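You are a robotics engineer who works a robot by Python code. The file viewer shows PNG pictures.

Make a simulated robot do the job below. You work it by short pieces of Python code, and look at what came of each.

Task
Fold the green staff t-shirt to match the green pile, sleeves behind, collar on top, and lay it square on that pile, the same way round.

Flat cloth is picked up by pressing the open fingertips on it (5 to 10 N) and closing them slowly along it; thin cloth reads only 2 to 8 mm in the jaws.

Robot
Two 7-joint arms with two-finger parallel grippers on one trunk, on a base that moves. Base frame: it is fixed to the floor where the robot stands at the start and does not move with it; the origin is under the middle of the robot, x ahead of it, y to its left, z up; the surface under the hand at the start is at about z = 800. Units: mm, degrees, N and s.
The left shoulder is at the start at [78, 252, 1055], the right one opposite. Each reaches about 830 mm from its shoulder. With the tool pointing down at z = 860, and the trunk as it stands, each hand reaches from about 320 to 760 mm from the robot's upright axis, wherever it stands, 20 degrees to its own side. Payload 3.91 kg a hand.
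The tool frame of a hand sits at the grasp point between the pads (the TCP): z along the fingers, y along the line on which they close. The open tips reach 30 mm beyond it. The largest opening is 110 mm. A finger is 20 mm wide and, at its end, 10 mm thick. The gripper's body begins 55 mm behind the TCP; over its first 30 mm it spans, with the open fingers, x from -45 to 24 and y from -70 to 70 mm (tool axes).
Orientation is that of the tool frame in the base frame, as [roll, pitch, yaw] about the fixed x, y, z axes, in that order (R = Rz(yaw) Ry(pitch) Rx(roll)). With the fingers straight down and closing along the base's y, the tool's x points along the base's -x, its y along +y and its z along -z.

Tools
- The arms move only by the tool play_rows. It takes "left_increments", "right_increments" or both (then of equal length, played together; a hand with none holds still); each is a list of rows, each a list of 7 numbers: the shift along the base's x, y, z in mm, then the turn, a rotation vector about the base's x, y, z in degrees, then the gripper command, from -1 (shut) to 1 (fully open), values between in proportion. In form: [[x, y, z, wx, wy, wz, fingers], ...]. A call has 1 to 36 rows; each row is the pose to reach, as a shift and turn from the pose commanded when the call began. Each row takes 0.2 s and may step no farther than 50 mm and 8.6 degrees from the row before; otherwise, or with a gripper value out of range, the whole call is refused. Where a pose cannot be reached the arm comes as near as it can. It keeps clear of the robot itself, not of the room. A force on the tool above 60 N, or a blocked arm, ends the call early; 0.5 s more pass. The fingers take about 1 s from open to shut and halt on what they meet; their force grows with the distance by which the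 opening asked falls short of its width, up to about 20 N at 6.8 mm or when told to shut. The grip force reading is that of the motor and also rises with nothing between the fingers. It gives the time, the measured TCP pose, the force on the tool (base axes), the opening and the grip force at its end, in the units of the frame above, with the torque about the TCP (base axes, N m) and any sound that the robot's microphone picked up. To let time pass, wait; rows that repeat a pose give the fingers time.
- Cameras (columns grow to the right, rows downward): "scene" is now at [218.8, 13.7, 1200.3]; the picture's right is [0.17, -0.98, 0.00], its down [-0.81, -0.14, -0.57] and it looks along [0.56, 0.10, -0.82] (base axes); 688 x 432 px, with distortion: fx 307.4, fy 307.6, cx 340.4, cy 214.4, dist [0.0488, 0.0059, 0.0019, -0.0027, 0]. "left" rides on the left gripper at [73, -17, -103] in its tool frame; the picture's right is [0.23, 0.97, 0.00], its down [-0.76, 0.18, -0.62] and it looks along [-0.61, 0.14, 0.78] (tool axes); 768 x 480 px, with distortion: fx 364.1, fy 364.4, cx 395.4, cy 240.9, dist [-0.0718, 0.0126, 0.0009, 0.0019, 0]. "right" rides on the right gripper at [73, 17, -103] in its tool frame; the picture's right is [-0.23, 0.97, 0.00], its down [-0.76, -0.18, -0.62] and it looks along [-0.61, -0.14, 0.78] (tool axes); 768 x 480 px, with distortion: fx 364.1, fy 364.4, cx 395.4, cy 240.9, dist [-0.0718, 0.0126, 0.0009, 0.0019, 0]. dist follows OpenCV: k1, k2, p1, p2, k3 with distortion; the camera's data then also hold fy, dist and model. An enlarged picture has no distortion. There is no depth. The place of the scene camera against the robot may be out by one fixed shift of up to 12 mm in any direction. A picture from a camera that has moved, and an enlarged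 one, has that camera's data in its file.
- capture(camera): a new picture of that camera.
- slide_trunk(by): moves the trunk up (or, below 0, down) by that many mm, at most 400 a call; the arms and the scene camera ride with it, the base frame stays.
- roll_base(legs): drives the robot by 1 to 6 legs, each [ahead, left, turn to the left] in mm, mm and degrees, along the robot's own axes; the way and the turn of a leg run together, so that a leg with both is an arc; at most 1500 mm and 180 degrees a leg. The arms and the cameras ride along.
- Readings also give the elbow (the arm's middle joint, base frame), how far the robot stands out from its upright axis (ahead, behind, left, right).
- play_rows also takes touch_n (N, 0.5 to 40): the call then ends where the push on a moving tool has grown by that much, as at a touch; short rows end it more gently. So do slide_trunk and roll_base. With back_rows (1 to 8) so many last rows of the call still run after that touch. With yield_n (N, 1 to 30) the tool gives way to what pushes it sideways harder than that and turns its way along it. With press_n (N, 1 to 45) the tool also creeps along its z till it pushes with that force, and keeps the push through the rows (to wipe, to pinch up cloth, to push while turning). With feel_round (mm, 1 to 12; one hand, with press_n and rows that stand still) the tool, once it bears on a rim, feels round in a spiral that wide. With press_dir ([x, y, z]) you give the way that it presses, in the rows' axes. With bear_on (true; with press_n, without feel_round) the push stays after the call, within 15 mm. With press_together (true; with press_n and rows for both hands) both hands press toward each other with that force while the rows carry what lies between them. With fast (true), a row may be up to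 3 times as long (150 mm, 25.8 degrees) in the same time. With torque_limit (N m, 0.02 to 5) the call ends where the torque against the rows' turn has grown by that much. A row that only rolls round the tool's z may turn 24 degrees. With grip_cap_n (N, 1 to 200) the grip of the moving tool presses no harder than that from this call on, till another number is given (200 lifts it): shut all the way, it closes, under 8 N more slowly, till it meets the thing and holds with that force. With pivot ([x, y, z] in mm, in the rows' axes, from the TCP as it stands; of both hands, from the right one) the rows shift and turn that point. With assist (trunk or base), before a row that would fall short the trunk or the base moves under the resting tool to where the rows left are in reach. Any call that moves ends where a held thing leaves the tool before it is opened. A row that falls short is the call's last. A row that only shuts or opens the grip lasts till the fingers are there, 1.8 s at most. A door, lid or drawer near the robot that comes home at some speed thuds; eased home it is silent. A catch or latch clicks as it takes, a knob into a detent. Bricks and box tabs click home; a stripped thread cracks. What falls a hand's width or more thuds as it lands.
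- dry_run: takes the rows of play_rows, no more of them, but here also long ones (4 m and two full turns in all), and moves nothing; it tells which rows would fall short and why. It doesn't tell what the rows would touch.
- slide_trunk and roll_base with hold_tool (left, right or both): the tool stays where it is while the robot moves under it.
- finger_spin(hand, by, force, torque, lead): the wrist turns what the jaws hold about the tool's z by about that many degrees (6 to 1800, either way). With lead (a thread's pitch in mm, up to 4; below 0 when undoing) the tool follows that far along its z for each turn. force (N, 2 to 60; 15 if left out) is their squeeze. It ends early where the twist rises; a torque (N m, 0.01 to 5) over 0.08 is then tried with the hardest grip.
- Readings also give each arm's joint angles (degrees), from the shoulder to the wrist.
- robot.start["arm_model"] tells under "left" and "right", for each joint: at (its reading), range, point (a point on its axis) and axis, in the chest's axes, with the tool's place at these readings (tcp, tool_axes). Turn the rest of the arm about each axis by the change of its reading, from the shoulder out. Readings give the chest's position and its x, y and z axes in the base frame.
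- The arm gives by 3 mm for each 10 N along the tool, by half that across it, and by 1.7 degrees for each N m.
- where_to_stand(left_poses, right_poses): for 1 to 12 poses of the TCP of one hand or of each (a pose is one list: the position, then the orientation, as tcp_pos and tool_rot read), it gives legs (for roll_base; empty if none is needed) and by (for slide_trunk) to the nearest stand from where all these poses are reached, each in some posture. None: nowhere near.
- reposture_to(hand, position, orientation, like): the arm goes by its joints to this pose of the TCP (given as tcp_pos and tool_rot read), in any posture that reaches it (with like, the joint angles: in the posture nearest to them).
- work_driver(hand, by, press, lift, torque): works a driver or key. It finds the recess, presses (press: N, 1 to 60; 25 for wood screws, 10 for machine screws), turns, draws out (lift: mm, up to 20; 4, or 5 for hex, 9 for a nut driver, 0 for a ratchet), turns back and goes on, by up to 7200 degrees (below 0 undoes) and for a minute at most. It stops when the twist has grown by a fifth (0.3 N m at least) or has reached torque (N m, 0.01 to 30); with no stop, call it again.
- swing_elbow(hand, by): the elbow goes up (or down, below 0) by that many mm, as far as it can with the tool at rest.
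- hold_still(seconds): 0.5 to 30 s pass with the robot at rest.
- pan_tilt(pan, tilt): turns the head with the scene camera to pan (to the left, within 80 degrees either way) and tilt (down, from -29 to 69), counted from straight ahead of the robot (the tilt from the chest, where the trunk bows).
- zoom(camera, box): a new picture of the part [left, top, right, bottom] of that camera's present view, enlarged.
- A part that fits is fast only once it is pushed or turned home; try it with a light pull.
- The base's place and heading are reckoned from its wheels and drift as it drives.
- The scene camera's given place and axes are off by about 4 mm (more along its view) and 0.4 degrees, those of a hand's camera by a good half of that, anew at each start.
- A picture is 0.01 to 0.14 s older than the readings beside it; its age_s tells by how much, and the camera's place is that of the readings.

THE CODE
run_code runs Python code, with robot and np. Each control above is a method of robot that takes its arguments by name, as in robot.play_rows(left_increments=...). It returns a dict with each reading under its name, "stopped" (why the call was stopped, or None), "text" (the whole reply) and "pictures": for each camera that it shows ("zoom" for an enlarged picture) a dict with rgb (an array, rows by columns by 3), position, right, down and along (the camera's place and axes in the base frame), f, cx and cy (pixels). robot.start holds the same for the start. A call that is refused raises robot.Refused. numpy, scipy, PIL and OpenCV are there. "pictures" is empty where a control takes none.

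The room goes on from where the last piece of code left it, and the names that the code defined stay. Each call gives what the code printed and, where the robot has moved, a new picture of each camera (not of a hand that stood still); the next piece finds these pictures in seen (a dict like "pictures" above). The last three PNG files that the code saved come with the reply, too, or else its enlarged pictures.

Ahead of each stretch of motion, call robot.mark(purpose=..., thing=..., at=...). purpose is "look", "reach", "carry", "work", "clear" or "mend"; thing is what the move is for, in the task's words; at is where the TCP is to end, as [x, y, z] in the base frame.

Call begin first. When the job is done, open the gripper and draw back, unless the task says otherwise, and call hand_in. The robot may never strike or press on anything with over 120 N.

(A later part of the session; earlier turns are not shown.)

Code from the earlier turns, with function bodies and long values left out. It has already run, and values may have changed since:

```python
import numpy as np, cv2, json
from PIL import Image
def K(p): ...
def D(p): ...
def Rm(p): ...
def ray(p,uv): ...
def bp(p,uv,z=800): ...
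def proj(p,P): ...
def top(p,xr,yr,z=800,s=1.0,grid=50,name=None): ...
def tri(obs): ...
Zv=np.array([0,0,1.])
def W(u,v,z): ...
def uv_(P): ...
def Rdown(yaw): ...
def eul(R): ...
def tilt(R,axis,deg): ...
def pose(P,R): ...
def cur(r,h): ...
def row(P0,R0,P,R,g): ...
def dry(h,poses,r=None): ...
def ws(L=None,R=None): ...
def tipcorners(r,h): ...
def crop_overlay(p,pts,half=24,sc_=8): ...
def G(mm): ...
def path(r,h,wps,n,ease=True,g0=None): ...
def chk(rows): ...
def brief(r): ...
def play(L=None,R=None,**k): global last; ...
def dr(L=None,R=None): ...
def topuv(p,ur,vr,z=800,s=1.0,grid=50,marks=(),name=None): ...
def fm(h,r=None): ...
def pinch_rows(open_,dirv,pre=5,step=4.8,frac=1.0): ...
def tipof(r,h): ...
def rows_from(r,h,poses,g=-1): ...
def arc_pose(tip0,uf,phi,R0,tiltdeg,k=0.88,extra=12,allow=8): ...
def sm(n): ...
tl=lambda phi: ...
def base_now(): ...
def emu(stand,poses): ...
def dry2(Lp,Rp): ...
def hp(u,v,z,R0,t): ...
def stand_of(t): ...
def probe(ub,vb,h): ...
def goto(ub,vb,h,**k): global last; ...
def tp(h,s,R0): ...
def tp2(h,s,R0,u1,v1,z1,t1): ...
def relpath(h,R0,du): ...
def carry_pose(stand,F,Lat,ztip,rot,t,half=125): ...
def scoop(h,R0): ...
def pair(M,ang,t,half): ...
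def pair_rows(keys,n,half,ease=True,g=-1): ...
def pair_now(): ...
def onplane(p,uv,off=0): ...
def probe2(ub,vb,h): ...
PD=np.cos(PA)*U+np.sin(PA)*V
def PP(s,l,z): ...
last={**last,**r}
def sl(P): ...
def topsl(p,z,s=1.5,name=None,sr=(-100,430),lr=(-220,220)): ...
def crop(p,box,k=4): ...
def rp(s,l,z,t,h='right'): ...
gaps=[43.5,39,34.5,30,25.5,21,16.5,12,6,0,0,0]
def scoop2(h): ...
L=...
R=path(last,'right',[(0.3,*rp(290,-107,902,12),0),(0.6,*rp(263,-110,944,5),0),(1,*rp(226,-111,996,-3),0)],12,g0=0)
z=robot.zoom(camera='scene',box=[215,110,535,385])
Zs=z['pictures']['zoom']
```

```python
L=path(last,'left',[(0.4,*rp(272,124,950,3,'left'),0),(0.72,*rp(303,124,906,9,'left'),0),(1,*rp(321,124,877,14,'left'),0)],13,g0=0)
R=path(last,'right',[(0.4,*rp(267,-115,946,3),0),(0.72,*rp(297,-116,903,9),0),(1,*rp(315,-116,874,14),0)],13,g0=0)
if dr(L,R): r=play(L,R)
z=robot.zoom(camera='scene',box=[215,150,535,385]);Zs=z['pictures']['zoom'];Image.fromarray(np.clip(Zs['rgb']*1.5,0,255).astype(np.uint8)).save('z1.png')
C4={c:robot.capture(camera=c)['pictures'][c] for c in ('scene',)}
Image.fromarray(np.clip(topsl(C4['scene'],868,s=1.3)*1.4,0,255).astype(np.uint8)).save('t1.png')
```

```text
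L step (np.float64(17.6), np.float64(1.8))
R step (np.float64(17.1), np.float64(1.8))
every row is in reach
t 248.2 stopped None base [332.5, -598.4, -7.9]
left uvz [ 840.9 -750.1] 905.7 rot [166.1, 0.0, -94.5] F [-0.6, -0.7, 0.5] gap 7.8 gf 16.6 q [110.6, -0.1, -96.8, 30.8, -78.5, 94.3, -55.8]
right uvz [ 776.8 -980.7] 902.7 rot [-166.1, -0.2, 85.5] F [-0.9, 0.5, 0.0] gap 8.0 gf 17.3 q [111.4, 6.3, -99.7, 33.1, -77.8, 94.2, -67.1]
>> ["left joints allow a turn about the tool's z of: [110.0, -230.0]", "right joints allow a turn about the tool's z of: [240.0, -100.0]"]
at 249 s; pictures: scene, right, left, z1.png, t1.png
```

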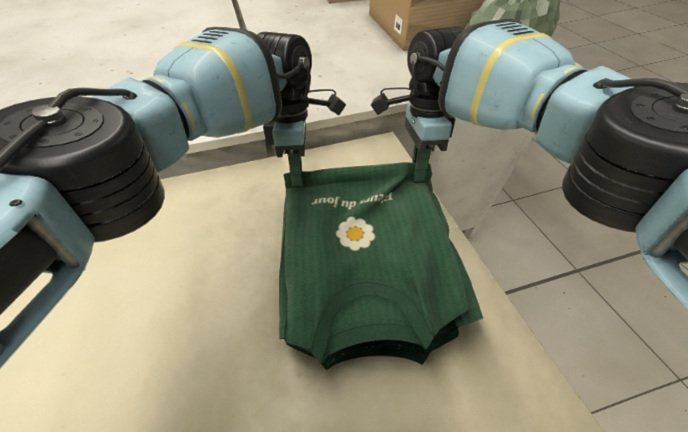

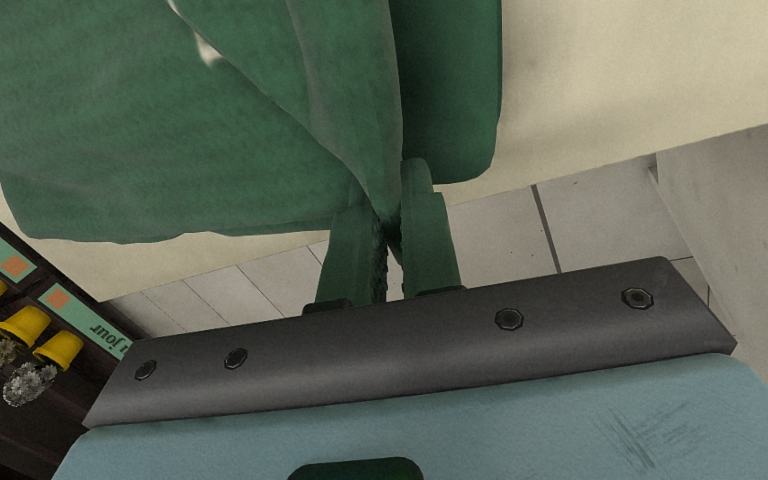

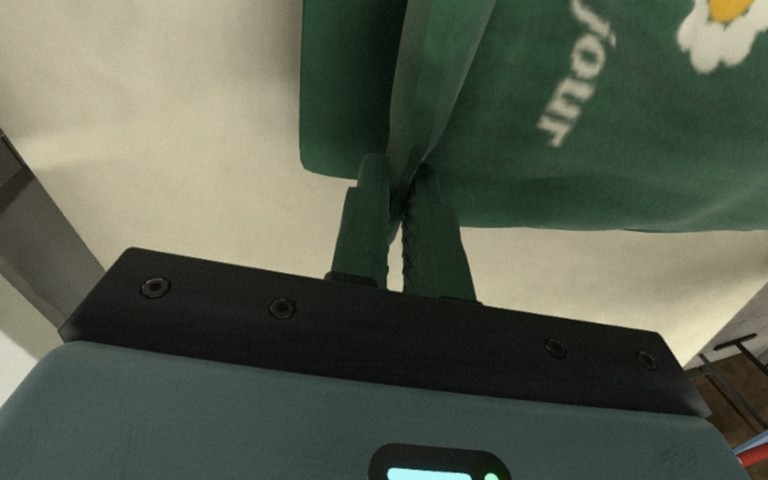

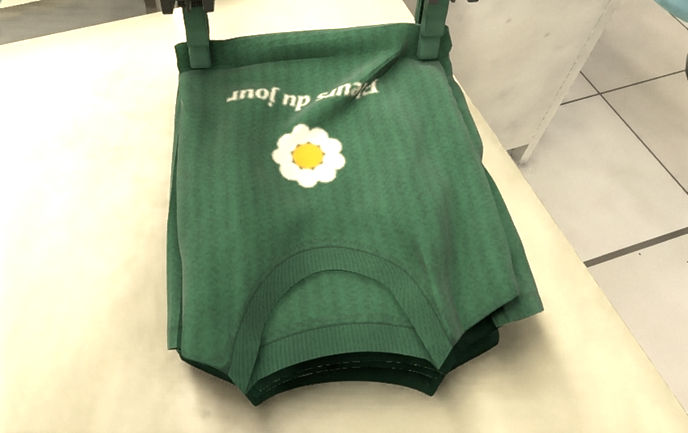

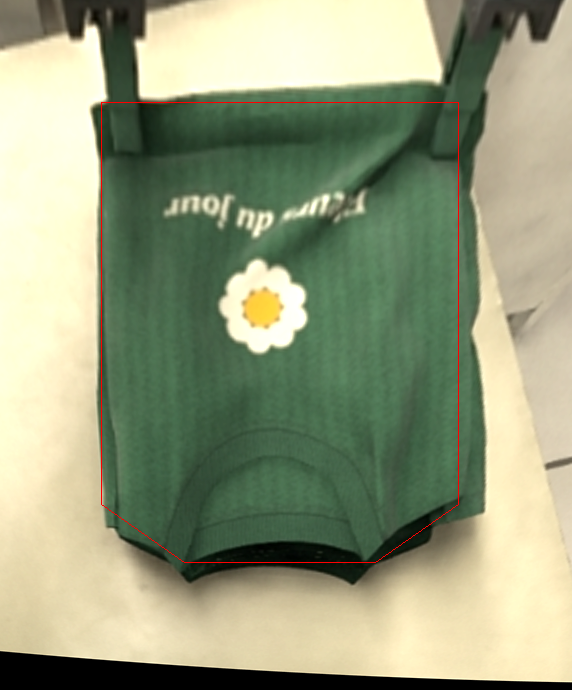

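```python
robot.mark(purpose="clear",thing="folded green t-shirt on the pile",at=PP(355,130,985).round().tolist())
L=path(last,'left',[(0.2,*rp(322,130,876,14,'left'),0),(0.48,*rp(336,130,879,3,'left'),38),(0.74,*rp(360,130,895,-5,'left'),40),(1,*rp(363,130,955,-8,'left'),40)],20,ease=False,g0=0)
R=path(last,'right',[(0.2,*rp(313,-108,873,14),0),(0.48,*rp(328,-108,876,3),38),(0.74,*rp(360,-108,893,-5),40),(1,*rp(363,-108,955,-8),40)],20,ease=False,g0=0)
if dr(L,R): r=play(L,R)
z=robot.zoom(camera='scene',box=[215,150,535,385]);Zs=z['pictures']['zoom'];Image.fromarray(np.clip(Zs['rgb']*1.5,0,255).astype(np.uint8)).save('z1.png')
C5={c:robot.capture(camera=c)['pictures'][c] for c in ('scene','left','right')}
Image.fromarray(np.clip(np.hstack([topsl(C5['left'],866,s=1.1),topsl(C5['scene'],870,s=1.1),topsl(C5['right'],866,s=1.1)])*1.4,0,255).astype(np.uint8)).save('t1.png')
```

```text
L step (np.float64(15.3), np.float64(2.0))
R step (np.float64(15.8), np.float64(2.0))
every row is in reach
t 253.3 stopped None base [332.5, -598.3, -7.9]
left uvz [ 872.5 -751.3] 984.8 rot [-172.1, 0.0, -94.4] F [-0.5, -0.2, -0.2] gap 41.0 gf 0.0 q [121.5, 12.0, -99.5, 58.1, -86.3, 81.3, -40.5]
right uvz [ 812.3 -982.3] 984.2 rot [172.1, -0.1, 85.5] F [-0.5, 0.0, 0.0] gap 38.1 gf 0.0 q [120.8, 16.5, -98.6, 57.1, -86.2, 80.8, -53.0]
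>> ["left joints allow a turn about the tool's z of: [130.0, -210.0]", "right joints allow a turn about the tool's z of: [220.0, -120.0]"]
at 253 s; pictures: scene, right, left, z1.png, t1.png
```

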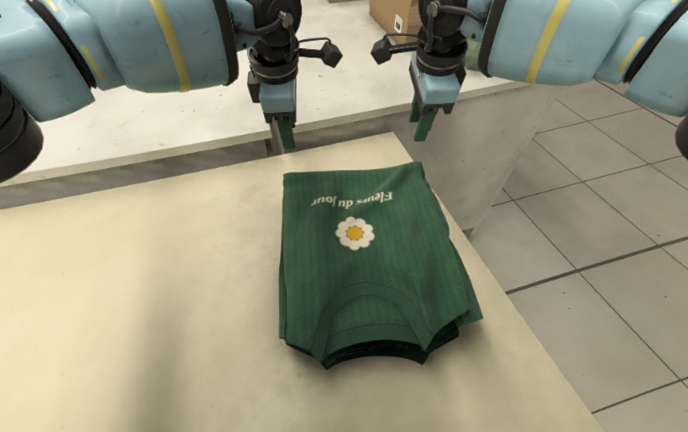

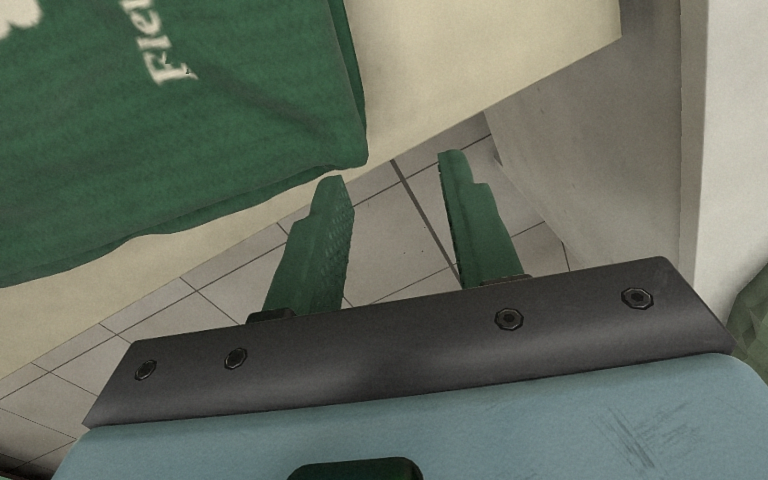

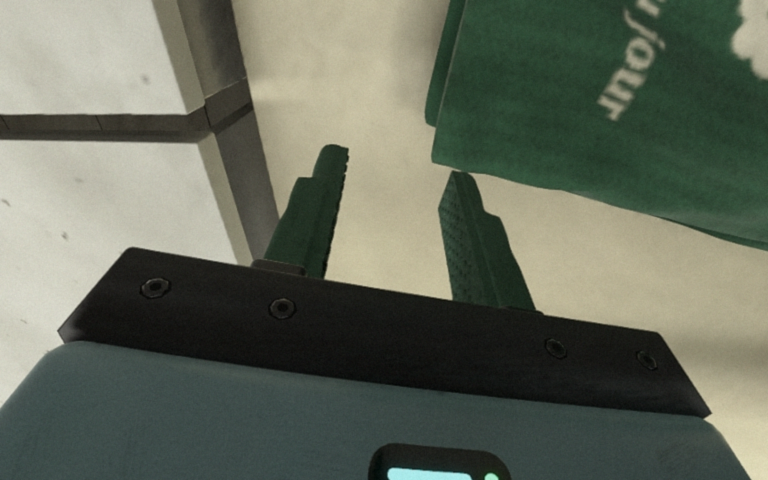

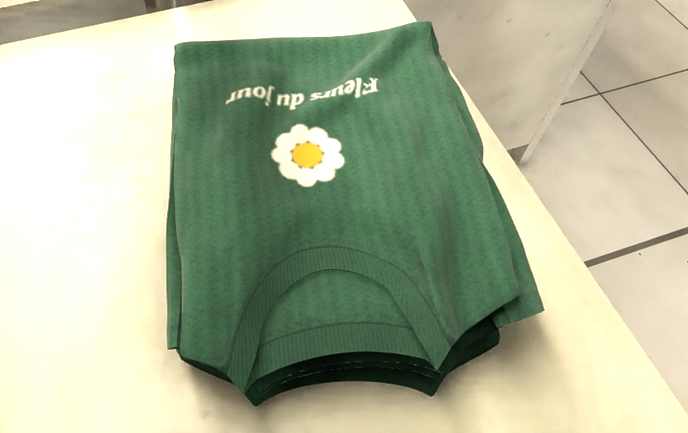

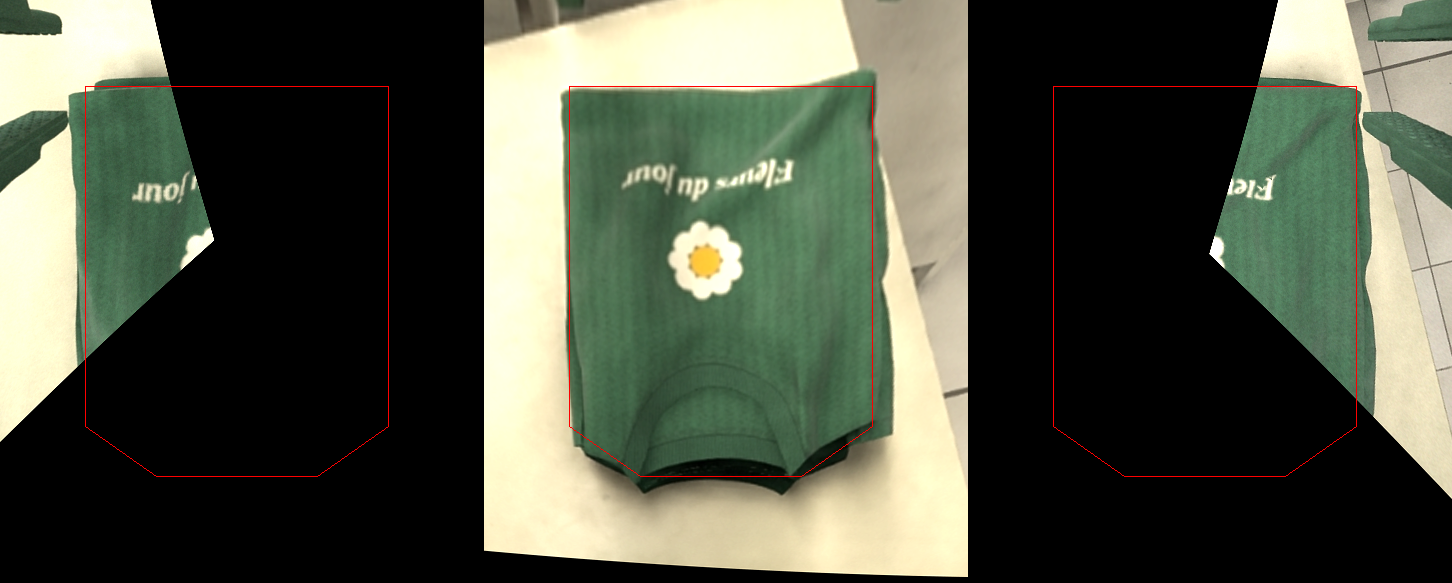

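```python
robot.mark(purpose="clear",thing="folded green t-shirt on the pile",at=PP(120,260,1060).round().tolist())
L=path(last,'left',[(1,*rp(130,265,1030,0,'left'),110)],12)
R=path(last,'right',[(1,*rp(130,-255,1030,0),110)],12)
if dr(L,R): r=play(L,R)
F=robot.capture(camera='scene')['pictures']['scene']
z=robot.zoom(camera='scene',box=[225,145,525,385]);Zf=z['pictures']['zoom'];Image.fromarray(np.clip(Zf['rgb']*1.25,0,255).astype(np.uint8)).save('z1.png')
im=topsl(F,868,s=1.3); Image.fromarray(np.clip(im*1.25,0,255).astype(np.uint8)).save('t1.png')
for n,a,cam,b in (('far right corner',(421,162),'right',(358,158)),('far left corner',(283,174),'left',(433,160)),('text R',(392,199),'right',(197,80)),('text L',(310,207),'left',(608,119))):
    X,e=tri([(C5['scene'],a),(C5[cam],b)]); print(n,sl(X),X[2],e)
print('pile bottom tips',sl(bp(F,[(327,369),(421,364)],798)))
```

```text
L step (np.float64(28.6), np.float64(0.8))
R step (np.float64(29.1), np.float64(0.8))
every row is in reach
t 256.1 stopped None base [332.5, -598.3, -7.9]
left uvz [ 684.  -563.2] 1060.2 rot [-179.9, -0.2, -94.3] F [-0.4, -0.4, -0.1] gap 110.0 gf 0.1 q [134.1, 51.5, -94.6, 120.6, -74.6, 92.7, -17.4]
right uvz [  555.5 -1067.1] 1060.6 rot [179.9, 0.0, 85.6] F [-0.3, 0.0, 0.2] gap 110.0 gf 0.0 q [135.4, 60.4, -97.8, 113.2, -77.0, 95.1, -40.8]
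>> ["left joints allow a turn about the tool's z of: [150.0, -190.0]", "right joints allow a turn about the tool's z of: [210.0, -130.0]"]
far right corner [[344.3, -125.8]] 886.4 [2.8, 2.8]
far left corner [[343.5, 151.6]] 872.5 [1.8, 1.8]
text R [[270.1, -60.6]] 864.4 [0.0, 0.0]
text L [[255.1, 98.1]] 870.7 [1.9, 1.9]
pile bottom tips [[-2.8, 75.4], [-4.4, -67.4]]
at 256 s; pictures: scene, right, left, z1.png, t1.png
```

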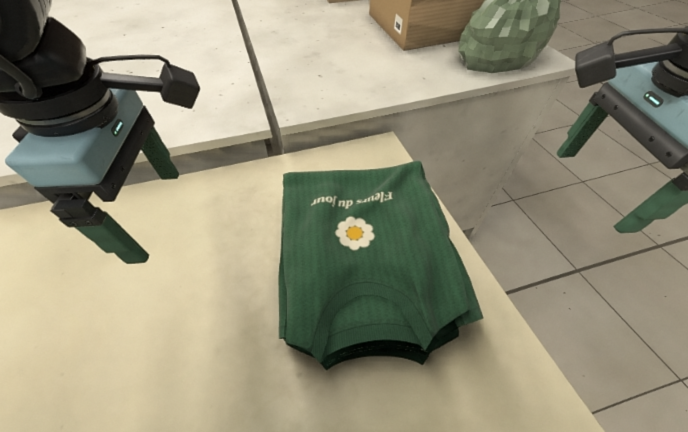

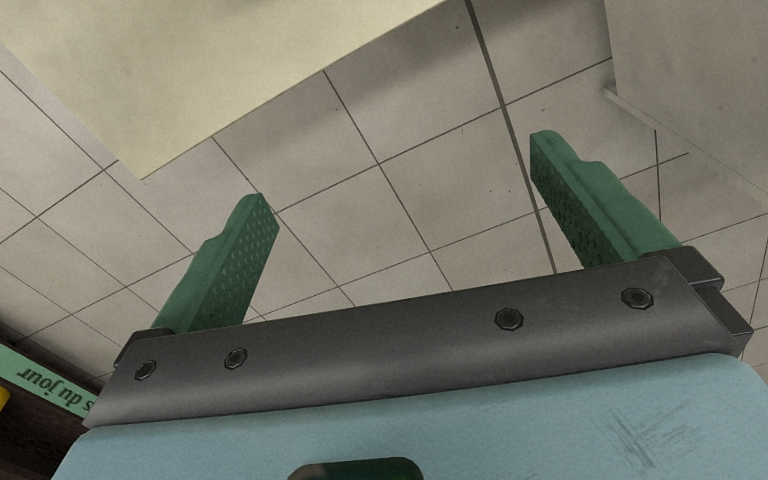

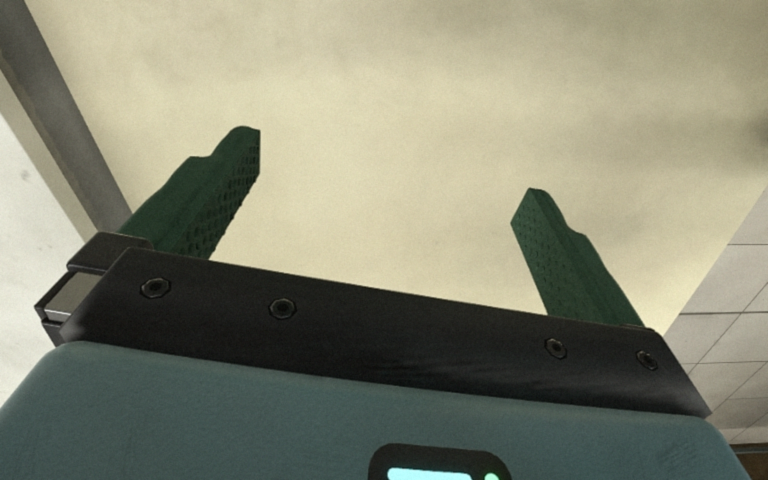

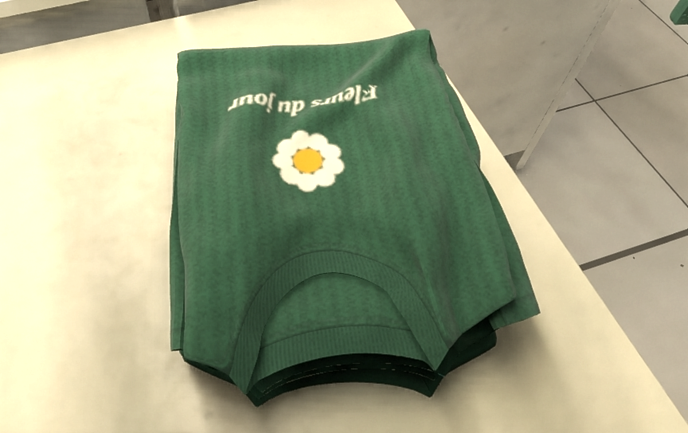

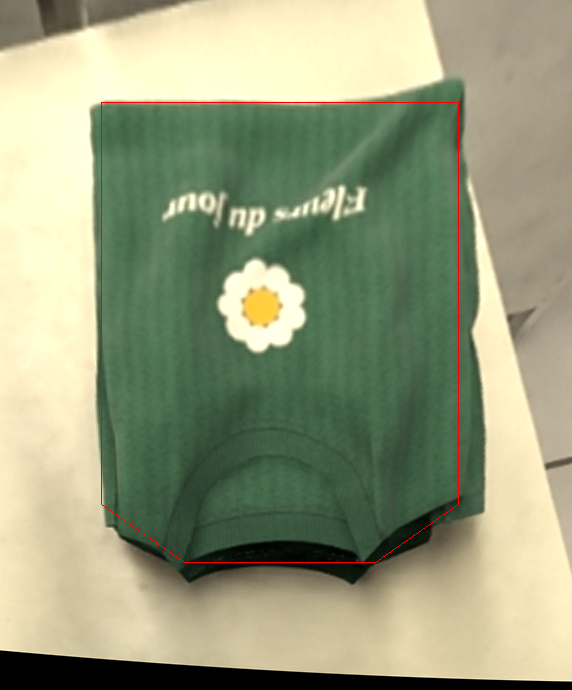

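Request:
hand_in()

```text
Handed in.
```

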